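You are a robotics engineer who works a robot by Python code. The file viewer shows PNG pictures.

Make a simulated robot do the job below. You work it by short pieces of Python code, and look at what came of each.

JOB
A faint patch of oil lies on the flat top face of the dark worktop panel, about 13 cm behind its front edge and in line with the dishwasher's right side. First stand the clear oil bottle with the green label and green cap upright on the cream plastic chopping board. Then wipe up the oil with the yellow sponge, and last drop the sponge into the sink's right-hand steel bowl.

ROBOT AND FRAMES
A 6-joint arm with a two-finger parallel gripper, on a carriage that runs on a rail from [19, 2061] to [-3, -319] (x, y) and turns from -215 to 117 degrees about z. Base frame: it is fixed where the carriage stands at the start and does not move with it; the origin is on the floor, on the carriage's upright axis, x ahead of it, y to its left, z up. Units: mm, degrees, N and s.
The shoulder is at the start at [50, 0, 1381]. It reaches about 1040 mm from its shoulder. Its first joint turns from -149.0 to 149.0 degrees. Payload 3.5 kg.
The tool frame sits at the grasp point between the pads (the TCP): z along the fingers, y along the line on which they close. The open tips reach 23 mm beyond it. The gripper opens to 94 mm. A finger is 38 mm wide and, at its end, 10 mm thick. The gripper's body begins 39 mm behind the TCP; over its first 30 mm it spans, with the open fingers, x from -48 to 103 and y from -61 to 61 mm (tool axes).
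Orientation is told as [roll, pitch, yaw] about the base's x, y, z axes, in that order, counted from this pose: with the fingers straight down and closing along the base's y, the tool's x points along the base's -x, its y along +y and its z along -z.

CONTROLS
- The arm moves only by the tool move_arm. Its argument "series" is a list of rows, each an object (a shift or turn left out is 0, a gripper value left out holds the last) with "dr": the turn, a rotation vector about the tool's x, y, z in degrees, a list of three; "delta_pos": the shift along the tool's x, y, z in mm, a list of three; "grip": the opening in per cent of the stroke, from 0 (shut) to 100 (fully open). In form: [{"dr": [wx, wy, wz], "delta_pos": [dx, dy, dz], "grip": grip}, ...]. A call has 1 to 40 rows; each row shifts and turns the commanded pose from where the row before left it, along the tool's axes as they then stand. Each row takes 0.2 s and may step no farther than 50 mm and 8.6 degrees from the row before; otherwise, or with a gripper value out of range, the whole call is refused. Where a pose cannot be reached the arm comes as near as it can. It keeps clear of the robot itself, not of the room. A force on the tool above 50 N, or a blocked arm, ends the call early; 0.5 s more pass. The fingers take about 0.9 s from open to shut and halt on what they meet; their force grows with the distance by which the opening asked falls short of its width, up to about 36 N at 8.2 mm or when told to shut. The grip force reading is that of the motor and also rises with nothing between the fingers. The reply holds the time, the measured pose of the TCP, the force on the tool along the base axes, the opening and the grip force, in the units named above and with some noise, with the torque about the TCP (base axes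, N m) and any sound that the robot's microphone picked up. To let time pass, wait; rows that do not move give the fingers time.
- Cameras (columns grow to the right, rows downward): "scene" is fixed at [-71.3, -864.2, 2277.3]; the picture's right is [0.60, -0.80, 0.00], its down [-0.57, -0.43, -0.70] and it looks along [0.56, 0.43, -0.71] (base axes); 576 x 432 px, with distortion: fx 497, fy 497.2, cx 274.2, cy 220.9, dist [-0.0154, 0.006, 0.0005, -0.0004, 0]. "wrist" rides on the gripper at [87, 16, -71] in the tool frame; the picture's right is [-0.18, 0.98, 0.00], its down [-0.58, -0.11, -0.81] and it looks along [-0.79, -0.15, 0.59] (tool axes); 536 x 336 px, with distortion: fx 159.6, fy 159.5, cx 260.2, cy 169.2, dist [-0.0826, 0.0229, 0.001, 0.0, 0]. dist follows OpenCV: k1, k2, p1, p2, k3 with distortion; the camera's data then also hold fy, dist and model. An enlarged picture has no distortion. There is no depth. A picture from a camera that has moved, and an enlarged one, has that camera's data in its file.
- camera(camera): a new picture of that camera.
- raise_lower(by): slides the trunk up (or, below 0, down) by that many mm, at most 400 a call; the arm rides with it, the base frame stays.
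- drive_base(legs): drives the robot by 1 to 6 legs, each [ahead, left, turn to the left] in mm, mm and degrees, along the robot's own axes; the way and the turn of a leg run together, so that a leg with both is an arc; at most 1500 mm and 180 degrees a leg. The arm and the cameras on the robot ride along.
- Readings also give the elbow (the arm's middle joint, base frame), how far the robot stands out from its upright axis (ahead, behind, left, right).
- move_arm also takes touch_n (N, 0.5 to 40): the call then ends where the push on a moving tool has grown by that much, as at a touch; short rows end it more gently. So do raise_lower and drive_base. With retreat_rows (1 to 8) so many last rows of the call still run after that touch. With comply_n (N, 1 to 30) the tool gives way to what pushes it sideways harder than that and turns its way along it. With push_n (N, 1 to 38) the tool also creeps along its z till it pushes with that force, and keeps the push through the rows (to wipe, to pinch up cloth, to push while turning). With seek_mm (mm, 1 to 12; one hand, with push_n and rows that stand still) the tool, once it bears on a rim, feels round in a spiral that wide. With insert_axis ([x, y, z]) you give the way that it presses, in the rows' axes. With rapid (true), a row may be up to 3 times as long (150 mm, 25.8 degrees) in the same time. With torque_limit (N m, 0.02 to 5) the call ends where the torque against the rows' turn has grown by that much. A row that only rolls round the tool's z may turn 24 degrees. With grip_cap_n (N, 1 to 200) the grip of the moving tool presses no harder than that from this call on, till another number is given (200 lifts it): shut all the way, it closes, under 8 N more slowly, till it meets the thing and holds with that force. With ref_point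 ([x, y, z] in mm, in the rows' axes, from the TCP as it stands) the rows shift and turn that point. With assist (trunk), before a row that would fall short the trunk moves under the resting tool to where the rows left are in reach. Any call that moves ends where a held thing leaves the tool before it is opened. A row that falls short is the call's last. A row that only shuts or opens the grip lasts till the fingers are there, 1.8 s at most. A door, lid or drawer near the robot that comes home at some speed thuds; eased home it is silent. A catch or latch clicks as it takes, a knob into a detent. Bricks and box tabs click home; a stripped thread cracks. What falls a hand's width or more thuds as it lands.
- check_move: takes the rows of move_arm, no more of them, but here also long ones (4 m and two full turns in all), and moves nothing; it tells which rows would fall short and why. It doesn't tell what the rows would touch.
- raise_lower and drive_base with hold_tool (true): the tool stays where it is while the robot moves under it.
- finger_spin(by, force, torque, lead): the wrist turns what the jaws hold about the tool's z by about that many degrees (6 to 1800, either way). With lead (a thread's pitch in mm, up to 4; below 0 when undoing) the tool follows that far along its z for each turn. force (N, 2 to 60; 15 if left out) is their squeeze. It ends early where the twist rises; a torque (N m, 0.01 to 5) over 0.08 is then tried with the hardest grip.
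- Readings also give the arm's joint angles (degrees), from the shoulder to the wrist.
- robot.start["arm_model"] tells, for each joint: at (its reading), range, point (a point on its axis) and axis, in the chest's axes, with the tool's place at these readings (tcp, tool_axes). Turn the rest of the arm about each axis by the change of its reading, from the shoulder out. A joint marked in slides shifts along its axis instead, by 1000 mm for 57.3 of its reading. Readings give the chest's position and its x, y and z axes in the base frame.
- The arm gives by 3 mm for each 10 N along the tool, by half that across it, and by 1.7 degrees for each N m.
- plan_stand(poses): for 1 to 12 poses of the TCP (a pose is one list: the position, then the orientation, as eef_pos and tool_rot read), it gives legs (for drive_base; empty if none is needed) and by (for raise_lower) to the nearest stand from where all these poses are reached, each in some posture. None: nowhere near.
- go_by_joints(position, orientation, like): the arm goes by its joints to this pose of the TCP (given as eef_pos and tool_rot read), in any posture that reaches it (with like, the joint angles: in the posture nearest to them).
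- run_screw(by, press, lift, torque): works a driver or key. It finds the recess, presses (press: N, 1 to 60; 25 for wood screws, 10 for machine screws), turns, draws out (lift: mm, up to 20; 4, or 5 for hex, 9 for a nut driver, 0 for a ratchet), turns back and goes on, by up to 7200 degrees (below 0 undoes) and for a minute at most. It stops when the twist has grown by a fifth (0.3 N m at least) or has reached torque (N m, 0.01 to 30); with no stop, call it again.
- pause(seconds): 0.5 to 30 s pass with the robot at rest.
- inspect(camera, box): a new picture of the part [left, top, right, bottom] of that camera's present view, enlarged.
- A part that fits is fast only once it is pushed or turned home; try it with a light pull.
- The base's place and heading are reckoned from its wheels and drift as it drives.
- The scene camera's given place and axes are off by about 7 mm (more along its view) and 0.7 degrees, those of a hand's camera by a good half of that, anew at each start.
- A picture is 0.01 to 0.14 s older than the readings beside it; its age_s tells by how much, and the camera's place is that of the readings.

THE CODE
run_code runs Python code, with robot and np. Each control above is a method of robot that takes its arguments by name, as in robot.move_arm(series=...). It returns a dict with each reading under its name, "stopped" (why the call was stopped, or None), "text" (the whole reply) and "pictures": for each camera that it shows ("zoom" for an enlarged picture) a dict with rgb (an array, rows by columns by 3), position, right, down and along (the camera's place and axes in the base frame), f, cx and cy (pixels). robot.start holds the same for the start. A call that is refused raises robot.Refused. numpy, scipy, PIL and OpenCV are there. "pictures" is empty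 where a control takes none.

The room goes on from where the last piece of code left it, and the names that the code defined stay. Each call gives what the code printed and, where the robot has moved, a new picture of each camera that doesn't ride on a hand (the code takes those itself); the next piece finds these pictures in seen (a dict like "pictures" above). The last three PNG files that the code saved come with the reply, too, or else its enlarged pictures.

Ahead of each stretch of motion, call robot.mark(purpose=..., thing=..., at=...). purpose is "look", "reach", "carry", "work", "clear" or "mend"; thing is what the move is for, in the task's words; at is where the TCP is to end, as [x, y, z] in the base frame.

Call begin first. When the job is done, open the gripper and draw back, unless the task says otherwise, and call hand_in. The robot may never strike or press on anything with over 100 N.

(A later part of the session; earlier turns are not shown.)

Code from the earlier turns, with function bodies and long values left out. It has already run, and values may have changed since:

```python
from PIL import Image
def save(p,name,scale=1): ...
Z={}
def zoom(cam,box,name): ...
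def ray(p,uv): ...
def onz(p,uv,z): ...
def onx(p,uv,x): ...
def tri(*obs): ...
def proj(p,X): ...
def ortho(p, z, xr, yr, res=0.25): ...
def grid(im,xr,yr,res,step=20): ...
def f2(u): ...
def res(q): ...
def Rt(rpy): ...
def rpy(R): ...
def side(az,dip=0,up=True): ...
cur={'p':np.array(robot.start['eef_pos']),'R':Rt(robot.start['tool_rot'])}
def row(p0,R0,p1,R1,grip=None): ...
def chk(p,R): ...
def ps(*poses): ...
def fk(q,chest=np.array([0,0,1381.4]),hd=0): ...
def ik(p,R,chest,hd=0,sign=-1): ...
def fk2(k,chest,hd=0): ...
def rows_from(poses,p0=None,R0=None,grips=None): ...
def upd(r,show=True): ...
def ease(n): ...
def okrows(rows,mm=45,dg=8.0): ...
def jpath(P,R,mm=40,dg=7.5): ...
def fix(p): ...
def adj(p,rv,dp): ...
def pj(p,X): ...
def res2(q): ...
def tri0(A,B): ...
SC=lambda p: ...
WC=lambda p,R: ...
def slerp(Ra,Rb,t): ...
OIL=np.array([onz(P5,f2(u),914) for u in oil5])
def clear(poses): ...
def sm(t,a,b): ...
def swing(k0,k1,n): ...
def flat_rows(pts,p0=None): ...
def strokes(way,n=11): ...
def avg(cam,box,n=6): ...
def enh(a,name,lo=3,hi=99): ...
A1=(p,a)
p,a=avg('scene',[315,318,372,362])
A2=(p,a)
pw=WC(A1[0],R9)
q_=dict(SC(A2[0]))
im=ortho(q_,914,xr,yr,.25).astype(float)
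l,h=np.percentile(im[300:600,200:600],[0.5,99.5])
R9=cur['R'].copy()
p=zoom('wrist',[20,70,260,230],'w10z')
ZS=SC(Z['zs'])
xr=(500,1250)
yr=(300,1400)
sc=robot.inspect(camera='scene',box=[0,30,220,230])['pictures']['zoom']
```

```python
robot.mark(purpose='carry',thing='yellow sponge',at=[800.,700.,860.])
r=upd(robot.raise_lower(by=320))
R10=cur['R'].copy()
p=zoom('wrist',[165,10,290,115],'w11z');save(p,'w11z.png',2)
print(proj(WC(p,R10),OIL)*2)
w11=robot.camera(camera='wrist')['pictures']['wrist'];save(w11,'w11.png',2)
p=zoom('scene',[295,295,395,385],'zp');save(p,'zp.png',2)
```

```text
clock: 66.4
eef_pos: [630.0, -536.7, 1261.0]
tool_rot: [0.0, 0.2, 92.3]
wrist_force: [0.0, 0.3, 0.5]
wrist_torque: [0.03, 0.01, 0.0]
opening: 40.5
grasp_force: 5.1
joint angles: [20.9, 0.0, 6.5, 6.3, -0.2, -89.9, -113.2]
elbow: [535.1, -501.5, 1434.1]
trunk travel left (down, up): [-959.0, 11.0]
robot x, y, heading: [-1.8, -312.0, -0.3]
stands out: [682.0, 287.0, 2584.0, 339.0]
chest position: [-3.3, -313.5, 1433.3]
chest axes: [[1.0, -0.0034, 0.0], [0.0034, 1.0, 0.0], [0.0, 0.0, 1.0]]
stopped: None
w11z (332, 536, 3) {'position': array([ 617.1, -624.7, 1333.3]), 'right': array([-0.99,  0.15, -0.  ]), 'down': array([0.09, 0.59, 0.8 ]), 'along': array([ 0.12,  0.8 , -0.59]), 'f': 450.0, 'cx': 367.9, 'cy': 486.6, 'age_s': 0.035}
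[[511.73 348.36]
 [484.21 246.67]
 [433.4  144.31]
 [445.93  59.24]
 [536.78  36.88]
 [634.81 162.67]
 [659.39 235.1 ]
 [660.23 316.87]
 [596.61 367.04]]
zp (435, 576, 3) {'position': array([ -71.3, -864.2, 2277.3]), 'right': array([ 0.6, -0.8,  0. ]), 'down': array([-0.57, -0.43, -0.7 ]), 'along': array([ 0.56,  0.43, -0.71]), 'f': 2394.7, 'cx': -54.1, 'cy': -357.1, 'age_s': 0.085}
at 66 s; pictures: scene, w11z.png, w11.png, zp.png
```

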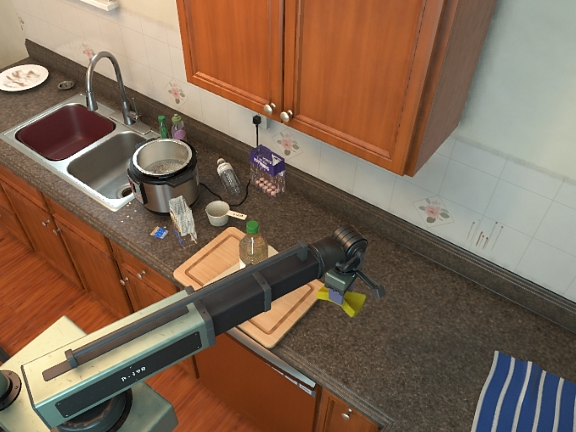

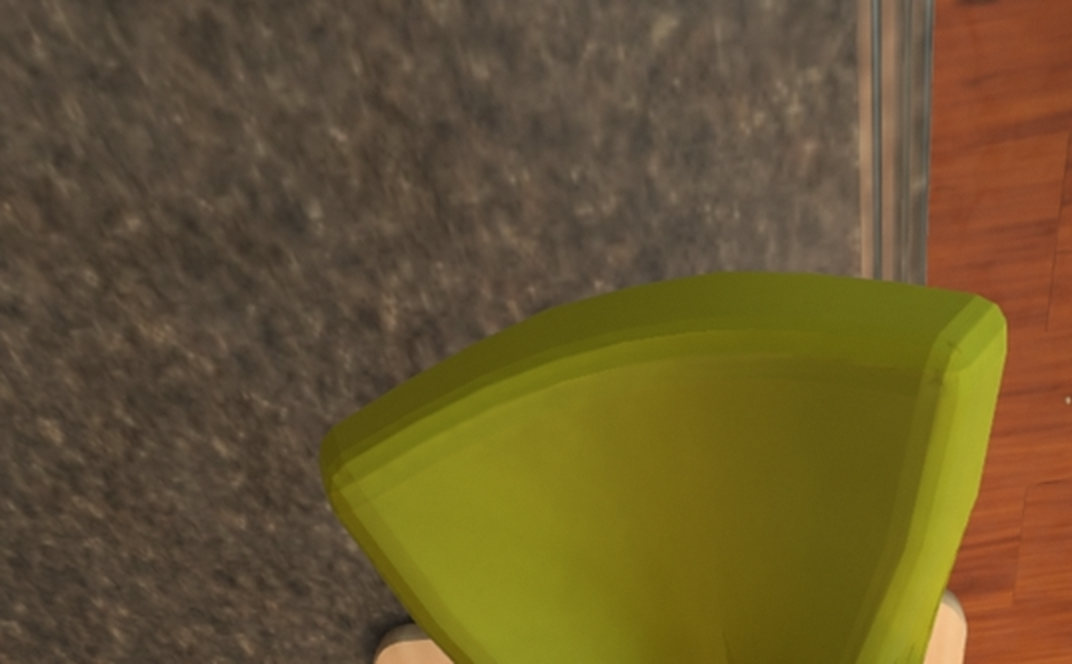

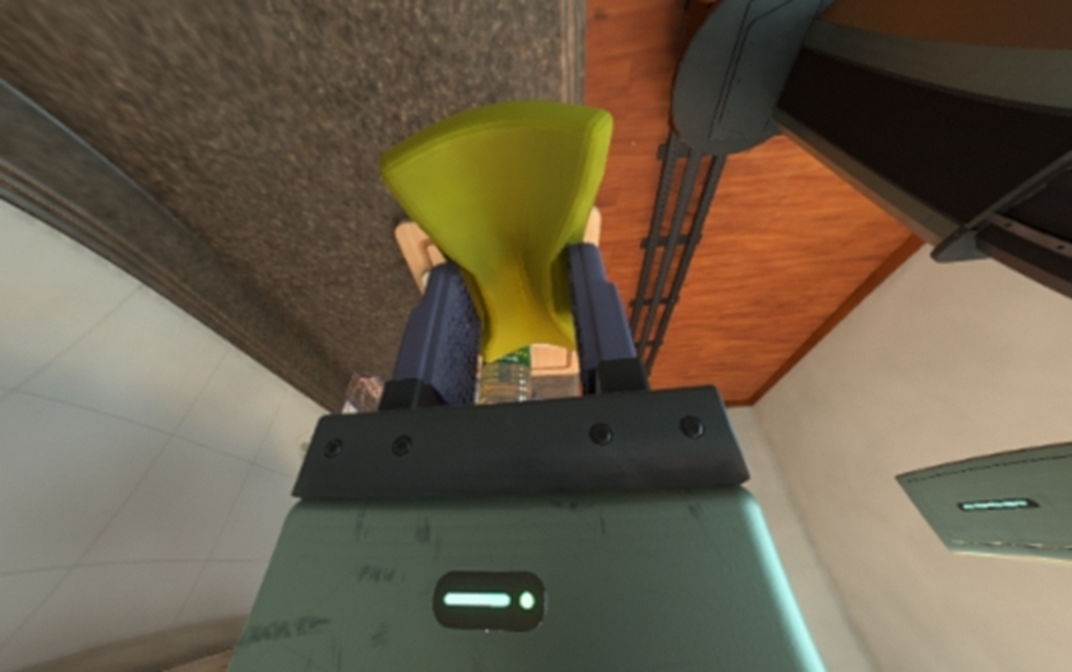

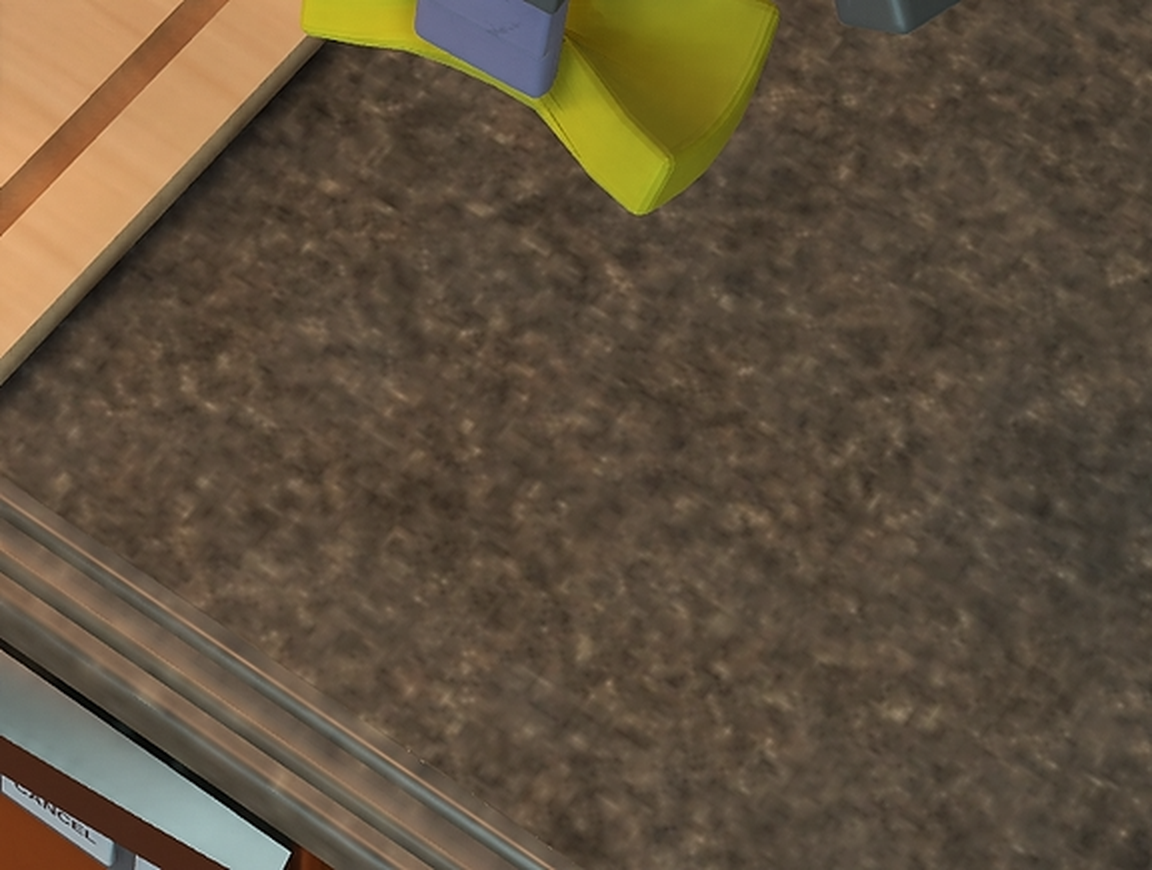

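```python
p=zoom('scene',[305,265,385,328],'zq');save(p,'zq.png',2)
p=zoom('wrist',[190,90,330,205],'wq');save(p,'wq.png',2)
```

```text
zq (435, 576, 3) {'position': array([ -71.3, -864.2, 2277.3]), 'right': array([ 0.6, -0.8,  0. ]), 'down': array([-0.57, -0.43, -0.7 ]), 'along': array([ 0.56,  0.43, -0.71]), 'f': 3427.5, 'cx': -201.0, 'cy': -303.9, 'age_s': 0.085}
wq (332, 536, 3) {'position': array([ 617.1, -624.7, 1333.3]), 'right': array([-0.99,  0.15, -0.  ]), 'down': array([0.09, 0.59, 0.8 ]), 'along': array([ 0.12,  0.8 , -0.59]), 'f': 446.3, 'cx': 268.5, 'cy': 229.8, 'age_s': 0.035}
at 66 s; pictures: zq.png, wq.png
```

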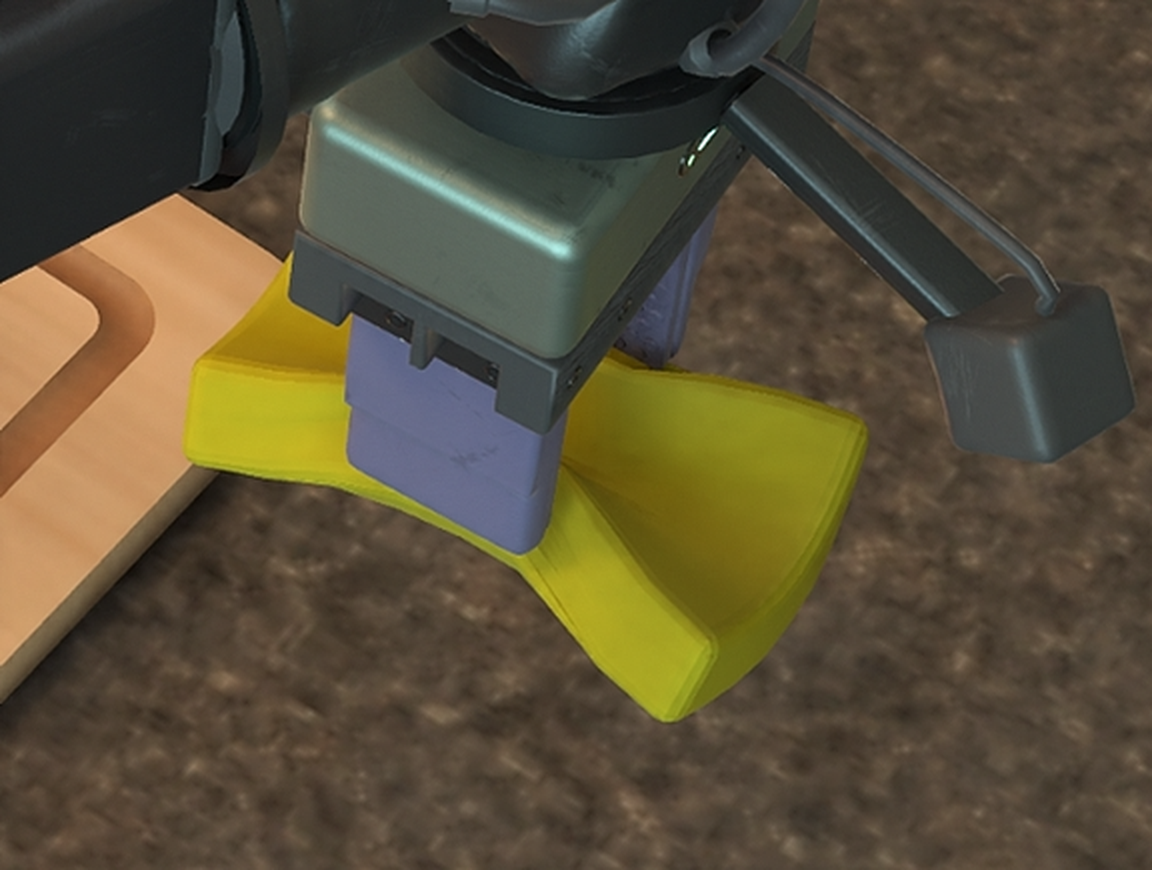

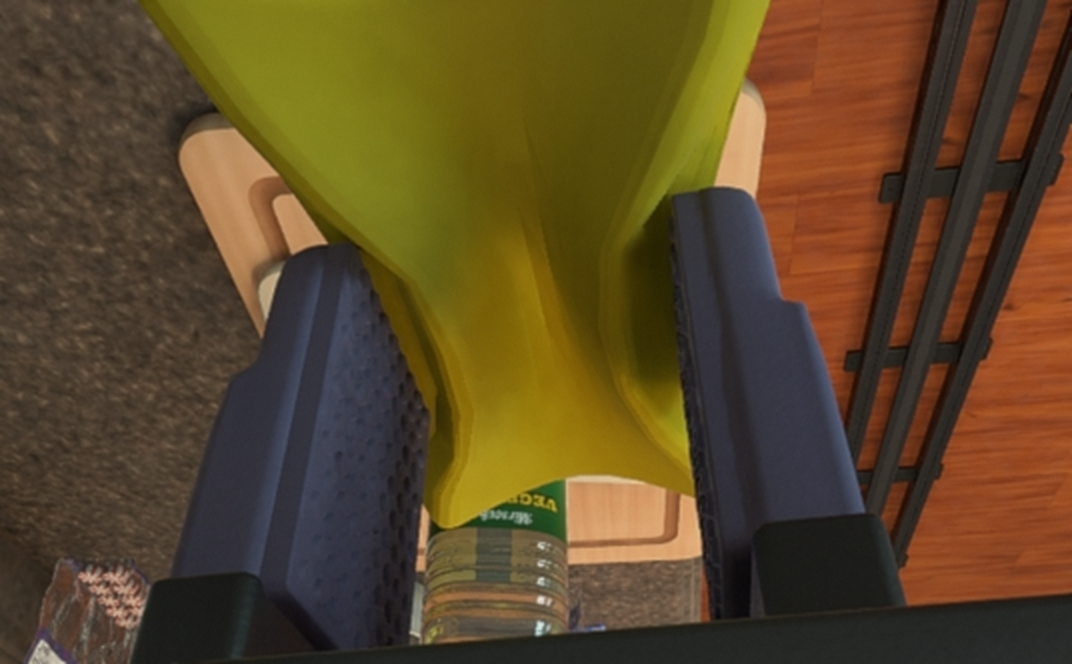

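```python
a0=Z['wq']['rgb'].copy();b0=Z['zq']['rgb'].copy()
r=upd(robot.pause(seconds=1.0))
p=zoom('wrist',[190,90,330,205],'wq2');save(p,'wq2.png',2)
p2=zoom('scene',[305,265,385,328],'zq2')
def ym(a):
    a=a.astype(float);return ((a[...,1]-a[...,2])/(a[...,1]+a[...,2]+1)>.4)&(a[...,1]>.7*a[...,0])
for x,y in((a0,p['rgb']),(b0,p2['rgb'])):
    m0,m1=ym(x),ym(y);print(m0.sum(),m1.sum(),(m0^m1).sum(),np.argwhere(m0).mean(0),np.argwhere(m1).mean(0))
Image.fromarray(np.clip(128+3*(p['rgb'].astype(int)-a0),0,255).astype(np.uint8)).resize((1072,664)).save('d1.png')
Image.fromarray(np.clip(128+3*(p2['rgb'].astype(int)-b0),0,255).astype(np.uint8)).save('d2.png')
```

```text
clock: 67.4
eef_pos: [630.1, -536.7, 1260.7]
tool_rot: [0.0, 0.2, 92.3]
wrist_force: [-0.8, -0.3, -0.1]
mean force: [0.29, -0.18, -0.15]
wrist_torque: [0.0, 0.03, -0.01]
opening: 40.5
grasp_force: 3.8
joint angles: [20.9, 0.0, 6.5, 6.3, -0.2, -89.9, -113.2]
elbow: [535.1, -501.5, 1434.1]
trunk travel left (down, up): [-959.0, 11.0]
robot x, y, heading: [-1.8, -312.0, -0.3]
stands out: [683.0, 287.0, 2584.0, 339.0]
chest position: [-3.3, -313.5, 1433.0]
chest axes: [[1.0, -0.0034, 0.0], [0.0034, 1.0, 0.0], [0.0, 0.0, 1.0]]
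stopped: None
wq2 (332, 536, 3) {'position': array([ 617.1, -624.7, 1333. ]), 'right': array([-0.99,  0.15, -0.  ]), 'down': array([0.09, 0.59, 0.8 ]), 'along': array([ 0.12,  0.8 , -0.59]), 'f': 446.3, 'cx': 268.5, 'cy': 229.8, 'age_s': 0.032}
zq2 (435, 576, 3) {'position': array([ -71.3, -864.2, 2277.3]), 'right': array([ 0.6, -0.8,  0. ]), 'down': array([-0.57, -0.43, -0.7 ]), 'along': array([ 0.56,  0.43, -0.71]), 'f': 3427.5, 'cx': -201.0, 'cy': -303.9, 'age_s': 0.082}
47690 47725 161 [102.16 249.07] [102.13 248.9 ]
27878 27802 354 [246.9  293.52] [247.29 293.69]
at 67 s; pictures: scene, zq2.png, d1.png, d2.png
```

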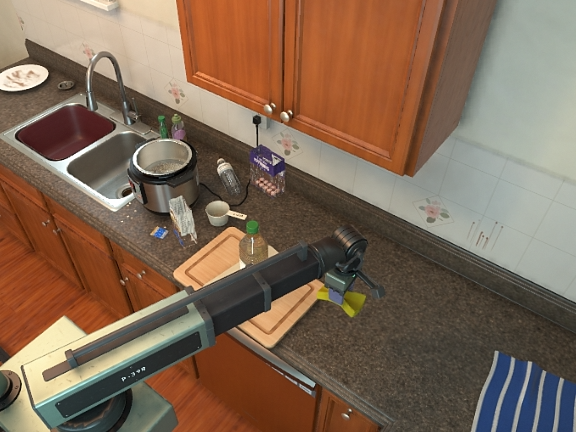

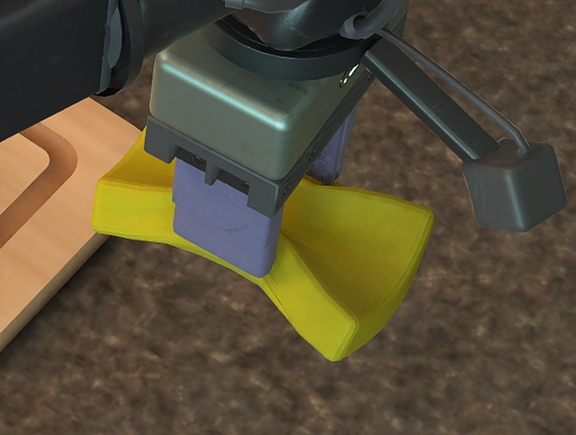

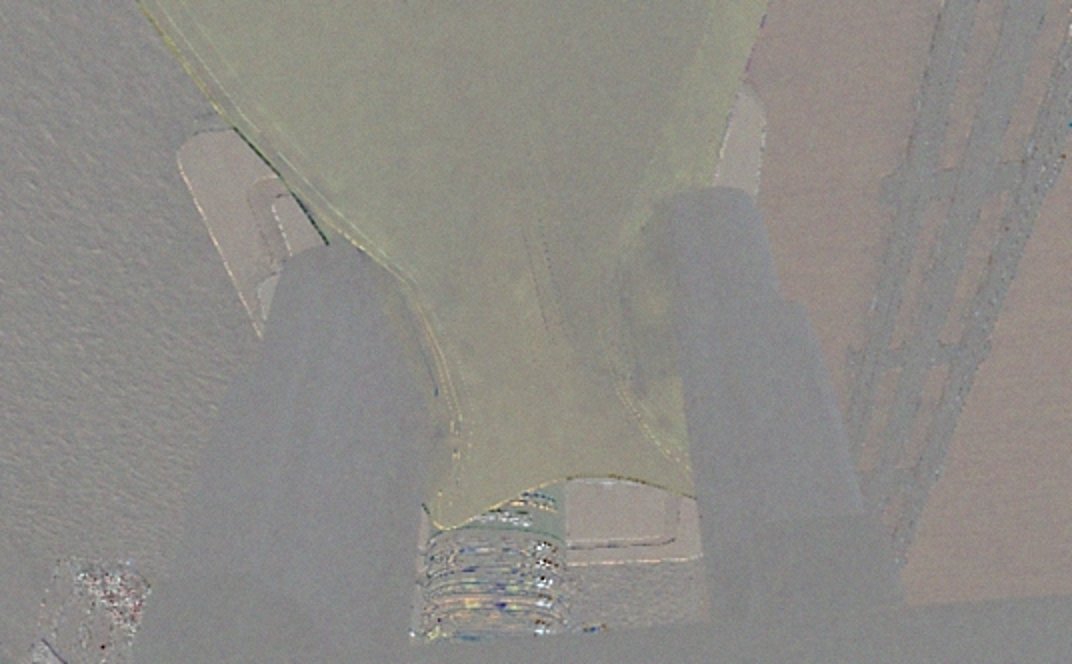

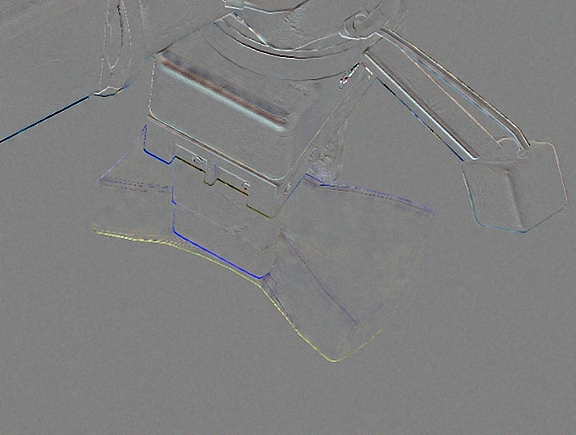

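```python
robot.mark(purpose='carry',thing='yellow sponge',at=[805.,705.,865.])
r=upd(robot.drive_base(legs=[[11,1220,0]]))
w12=robot.camera(camera='wrist')['pictures']['wrist'];save(w12,'w12.png',2);R12=cur['R'].copy()
p=zoom('scene',[0,30,220,230],'sk');save(p,'sk.png',2)
xr=(500,1250);yr=(200,1200)
Image.fromarray(grid(ortho(WC(w12,R12),917,xr,yr,1),xr,yr,1,100)).save('o4.png')
```

```text
clock: 73.8
eef_pos: [641.0, 670.1, 1260.6]
tool_rot: [0.0, 0.2, 92.1]
wrist_force: [0.3, 0.1, -0.3]
wrist_torque: [-0.04, 0.04, 0.0]
opening: 40.5
grasp_force: 4.7
joint angles: [20.9, 0.0, 6.6, 6.3, -0.2, -89.9, -113.2]
elbow: [549.0, 707.7, 1431.9]
trunk travel left (down, up): [-959.0, 11.0]
robot x, y, heading: [10.6, 895.5, -0.3]
stands out: [683.0, 287.0, 1375.0, 1426.0]
chest position: [9.5, 895.9, 1434.7]
chest axes: [[1.0, -0.005, -0.0005], [0.005, 1.0, -0.0001], [0.0005, 0.0001, 1.0]]
stopped: None
sk (435, 576, 3) {'position': array([ -71.3, -864.2, 2277.3]), 'right': array([ 0.6, -0.8,  0. ]), 'down': array([-0.57, -0.43, -0.7 ]), 'along': array([ 0.56,  0.43, -0.71]), 'f': 1075.4, 'cx': 644.8, 'cy': 415.4, 'age_s': 0.06}
at 74 s; pictures: scene, w12.png, sk.png, o4.png
```

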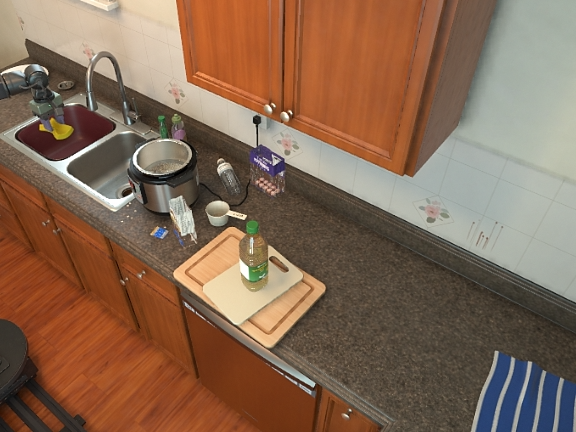

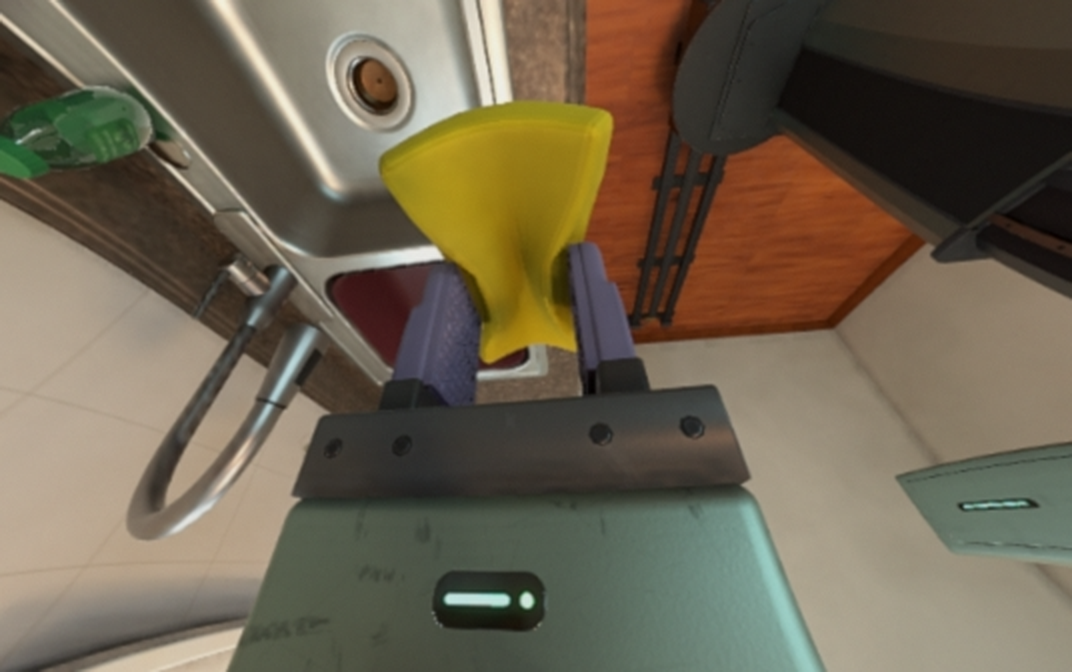

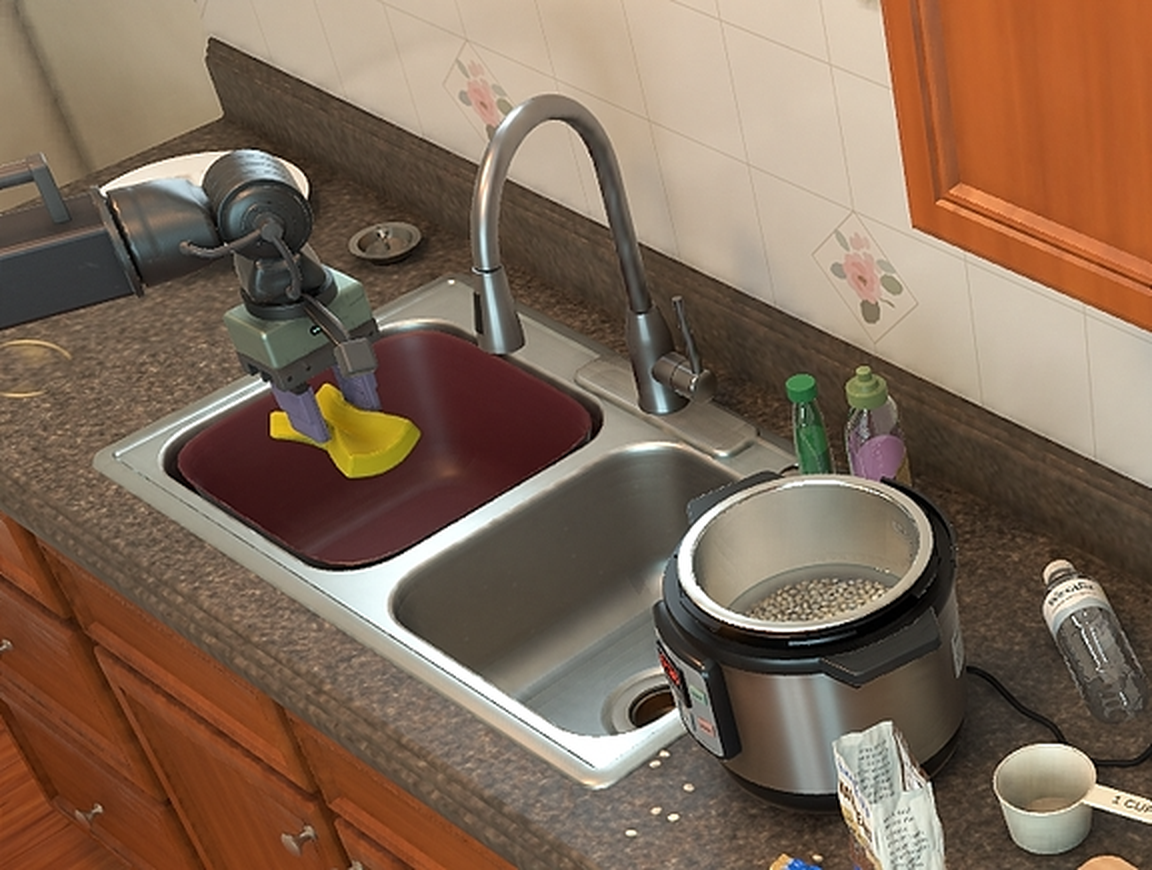

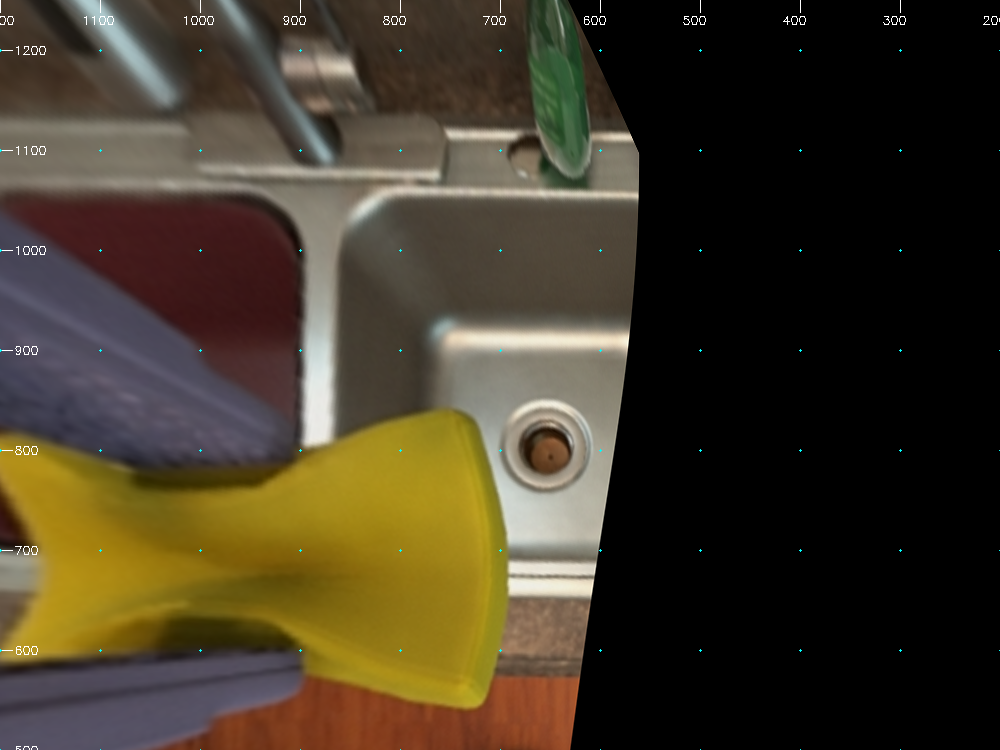

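```python
T=np.array([795,720,cur['p'][2]])
robot.mark(purpose='carry',thing='yellow sponge',at=[795.,720.,865.])
poses=[(cur['p']+(T-cur['p'])*t,cur['R']) for t in ease(9)]
r=upd(robot.move_arm(series=flat_rows([p_[:2] for p_,_ in poses])),False);print(r['eef_pos'],r['stopped'])
if r['stopped'] is None:
    r=upd(robot.raise_lower(by=-395))
    if r['stopped'] is None:
        robot.mark(purpose='clear',thing='yellow sponge',at=[795.,720.,1085.])
        r=upd(robot.move_arm(series=[{'grip':100},{}]))
w13=robot.camera(camera='wrist')['pictures']['wrist'];save(w13,'w13.png',2)
p=zoom('scene',[0,30,220,230],'sk');save(p,'sk.png',2)
```

```text
[796.7, 718.8, 1261.2] None
clock: 81.0
eef_pos: [797.3, 718.9, 867.1]
tool_rot: [0.0, 0.2, 92.1]
wrist_force: [-0.5, 0.5, 0.1]
wrist_torque: [0.02, -0.01, -0.02]
opening: 40.5
grasp_force: 4.5
joint angles: [13.2, 0.0, 10.4, 10.2, -0.2, -90.0, -105.6]
elbow: [697.8, 742.0, 1039.0]
trunk travel left (down, up): [-564.0, 406.0]
robot x, y, heading: [10.6, 895.7, -0.3]
stands out: [838.0, 287.0, 1375.0, 1426.0]
chest position: [8.8, 896.1, 1038.7]
chest axes: [[1.0, -0.005, 0.0], [0.005, 1.0, 0.0], [0.0, 0.0, 1.0]]
stopped: None
clock: 82.2
eef_pos: [797.3, 718.9, 867.1]
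tool_rot: [0.0, 0.2, 92.1]
wrist_force: [0.2, 0.1, 0.1]
mean force: [0.13, -0.07, -0.04]
wrist_torque: [0.01, 0.02, 0.01]
opening: 93.7
grasp_force: 0.0
joint angles: [13.2, 0.0, 10.4, 10.2, -0.2, -90.0, -105.6]
elbow: [697.8, 742.0, 1039.0]
joints allow a turn about the tool's z of: [270.0, -60.0]
trunk travel left (down, up): [-564.0, 406.0]
robot x, y, heading: [10.6, 895.7, -0.3]
stands out: [850.0, 287.0, 1375.0, 1426.0]
chest position: [8.8, 896.1, 1038.7]
chest axes: [[1.0, -0.005, 0.0], [0.005, 1.0, 0.0], [0.0, 0.0, 1.0]]
stopped: None
sk (435, 576, 3) {'position': array([ -71.3, -864.2, 2277.3]), 'right': array([ 0.6, -0.8,  0. ]), 'down': array([-0.57, -0.43, -0.7 ]), 'along': array([ 0.56,  0.43, -0.71]), 'f': 1075.4, 'cx': 644.8, 'cy': 415.4, 'age_s': 0.048}
at 82 s; pictures: scene, w13.png, sk.png
```

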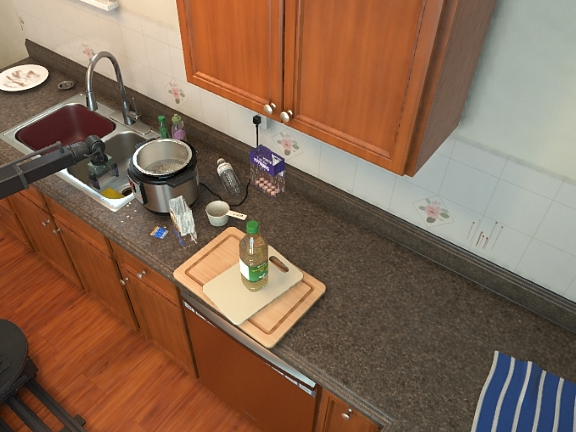

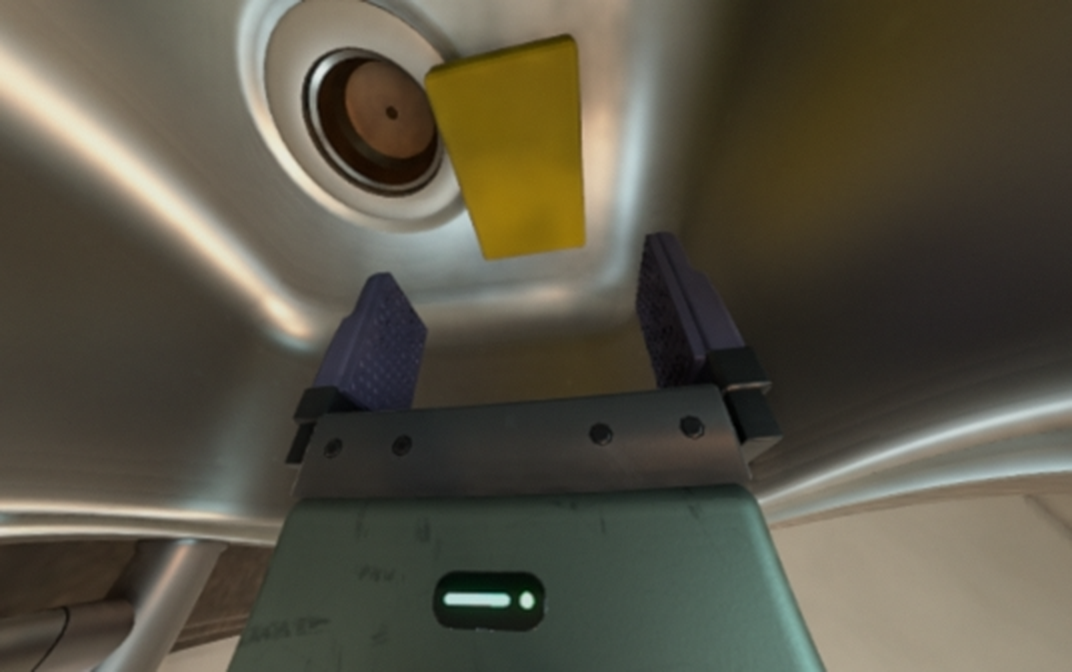

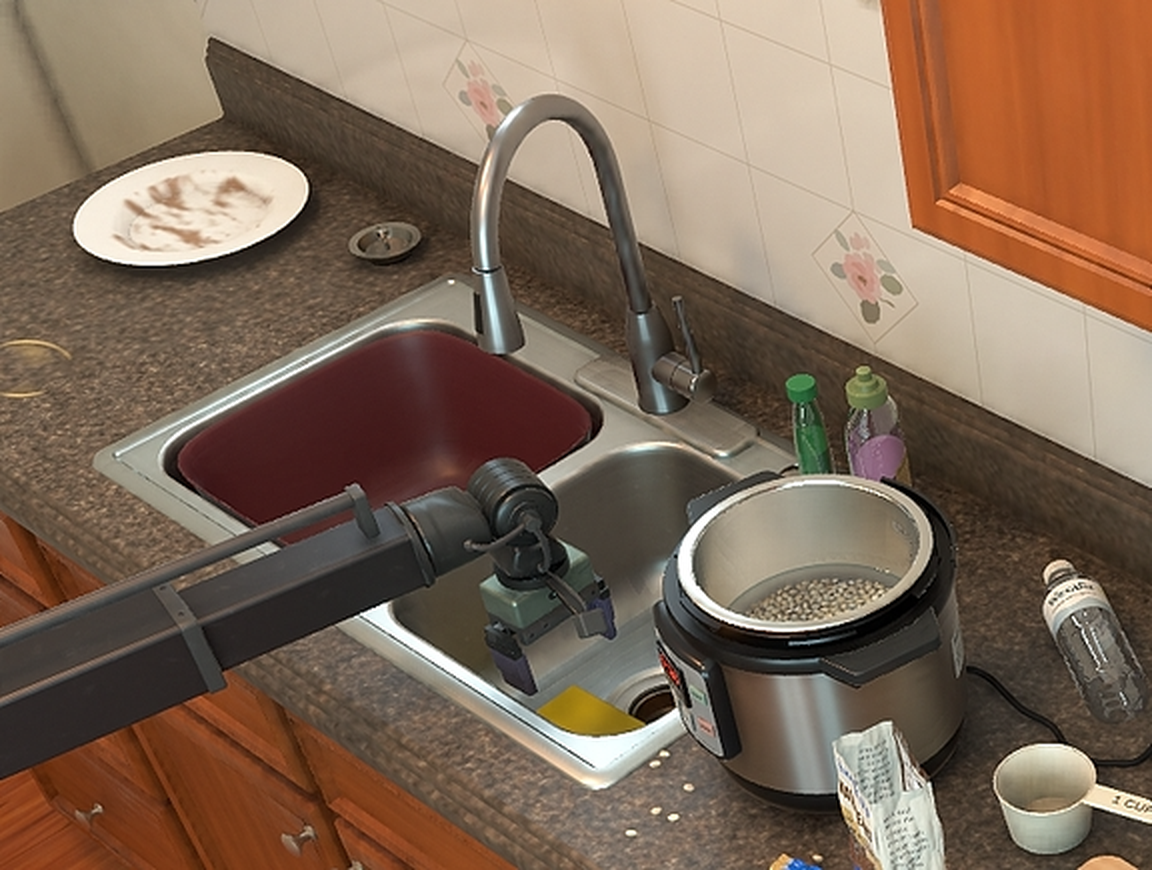

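```python
robot.mark(purpose='clear',thing='yellow sponge',at=[797.,719.,1107.])
r=upd(robot.raise_lower(by=240),False);print(r['eef_pos'],r['stopped'])
p=zoom('scene',[290,270,410,390],'f1');save(p,'f1.png',2)
p=zoom('scene',[60,130,340,360],'f2');save(p,'f2.png',2)
p=zoom('scene',[305,305,380,375],'f3')
Image.fromarray(np.hstack([Z['zo2']['rgb'],p['rgb']])).save('f3.png')
```

```text
[795.8, 718.7, 1105.9] None
f1 (435, 576, 3) {'position': array([ -71.3, -864.2, 2277.3]), 'right': array([ 0.6, -0.8,  0. ]), 'down': array([-0.57, -0.43, -0.7 ]), 'along': array([ 0.56,  0.43, -0.71]), 'f': 1797.3, 'cx': 13.1, 'cy': -177.5, 'age_s': 0.048}
f2 (435, 576, 3) {'position': array([ -71.3, -864.2, 2277.3]), 'right': array([ 0.6, -0.8,  0. ]), 'down': array([-0.57, -0.43, -0.7 ]), 'along': array([ 0.56,  0.43, -0.71]), 'f': 938.1, 'cx': 428.5, 'cy': 172.0, 'age_s': 0.048}
f3 (435, 576, 3) {'position': array([ -71.3, -864.2, 2277.3]), 'right': array([ 0.6, -0.8,  0. ]), 'down': array([-0.57, -0.43, -0.7 ]), 'along': array([ 0.56,  0.43, -0.71]), 'f': 3082.6, 'cx': -136.5, 'cy': -521.8, 'age_s': 0.048}
at 85 s; pictures: scene, f1.png, f2.png, f3.png
```

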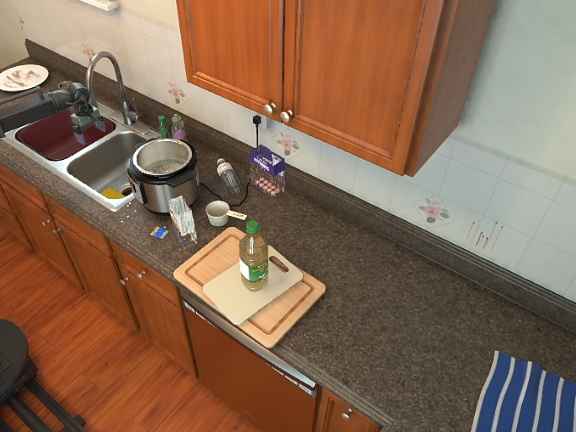

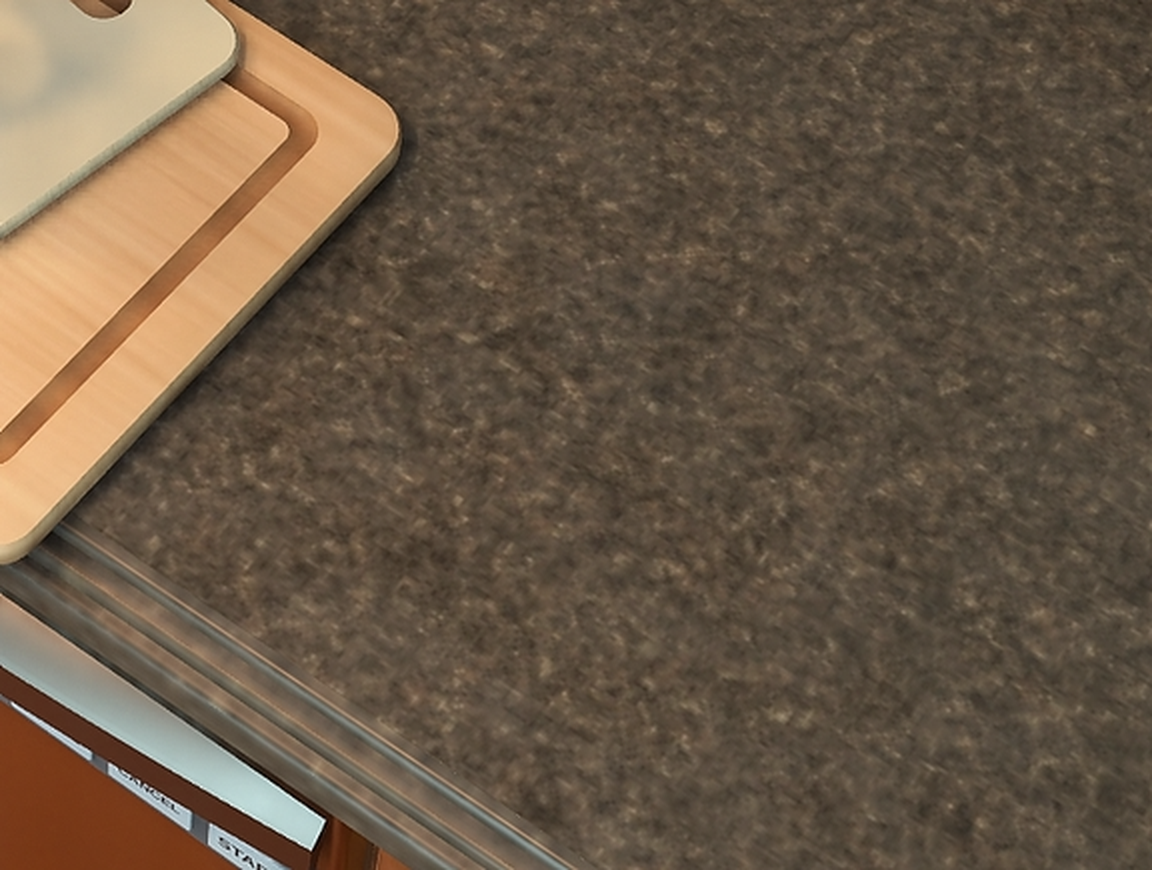

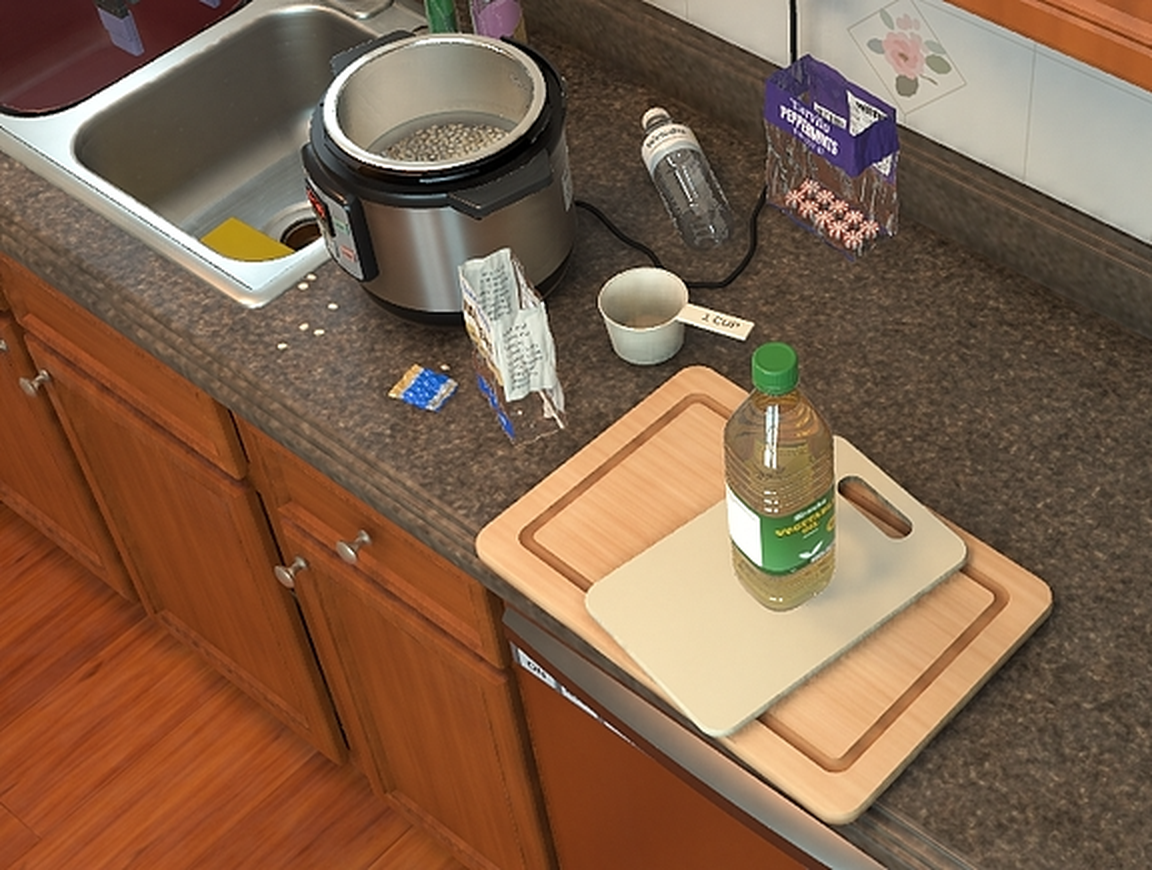

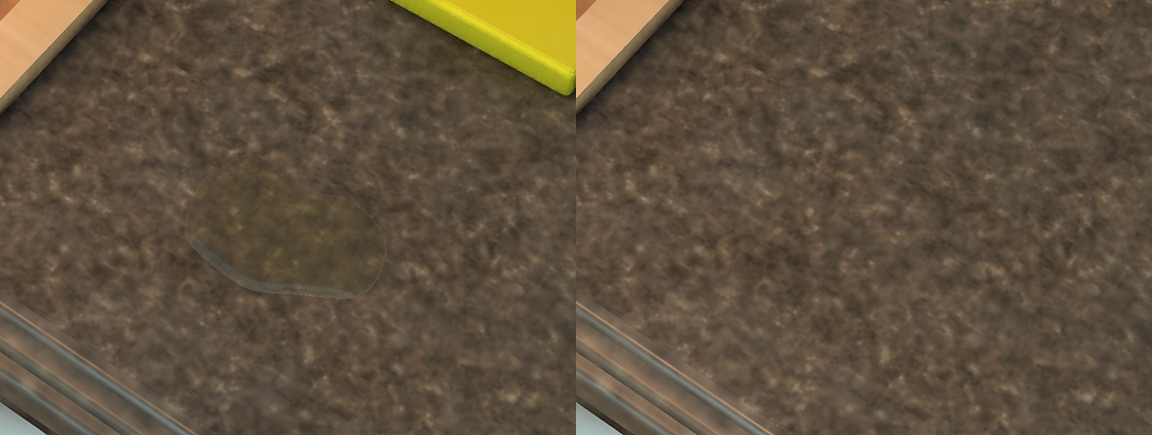

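Request:
hand_in()

```text
Handed in.
```

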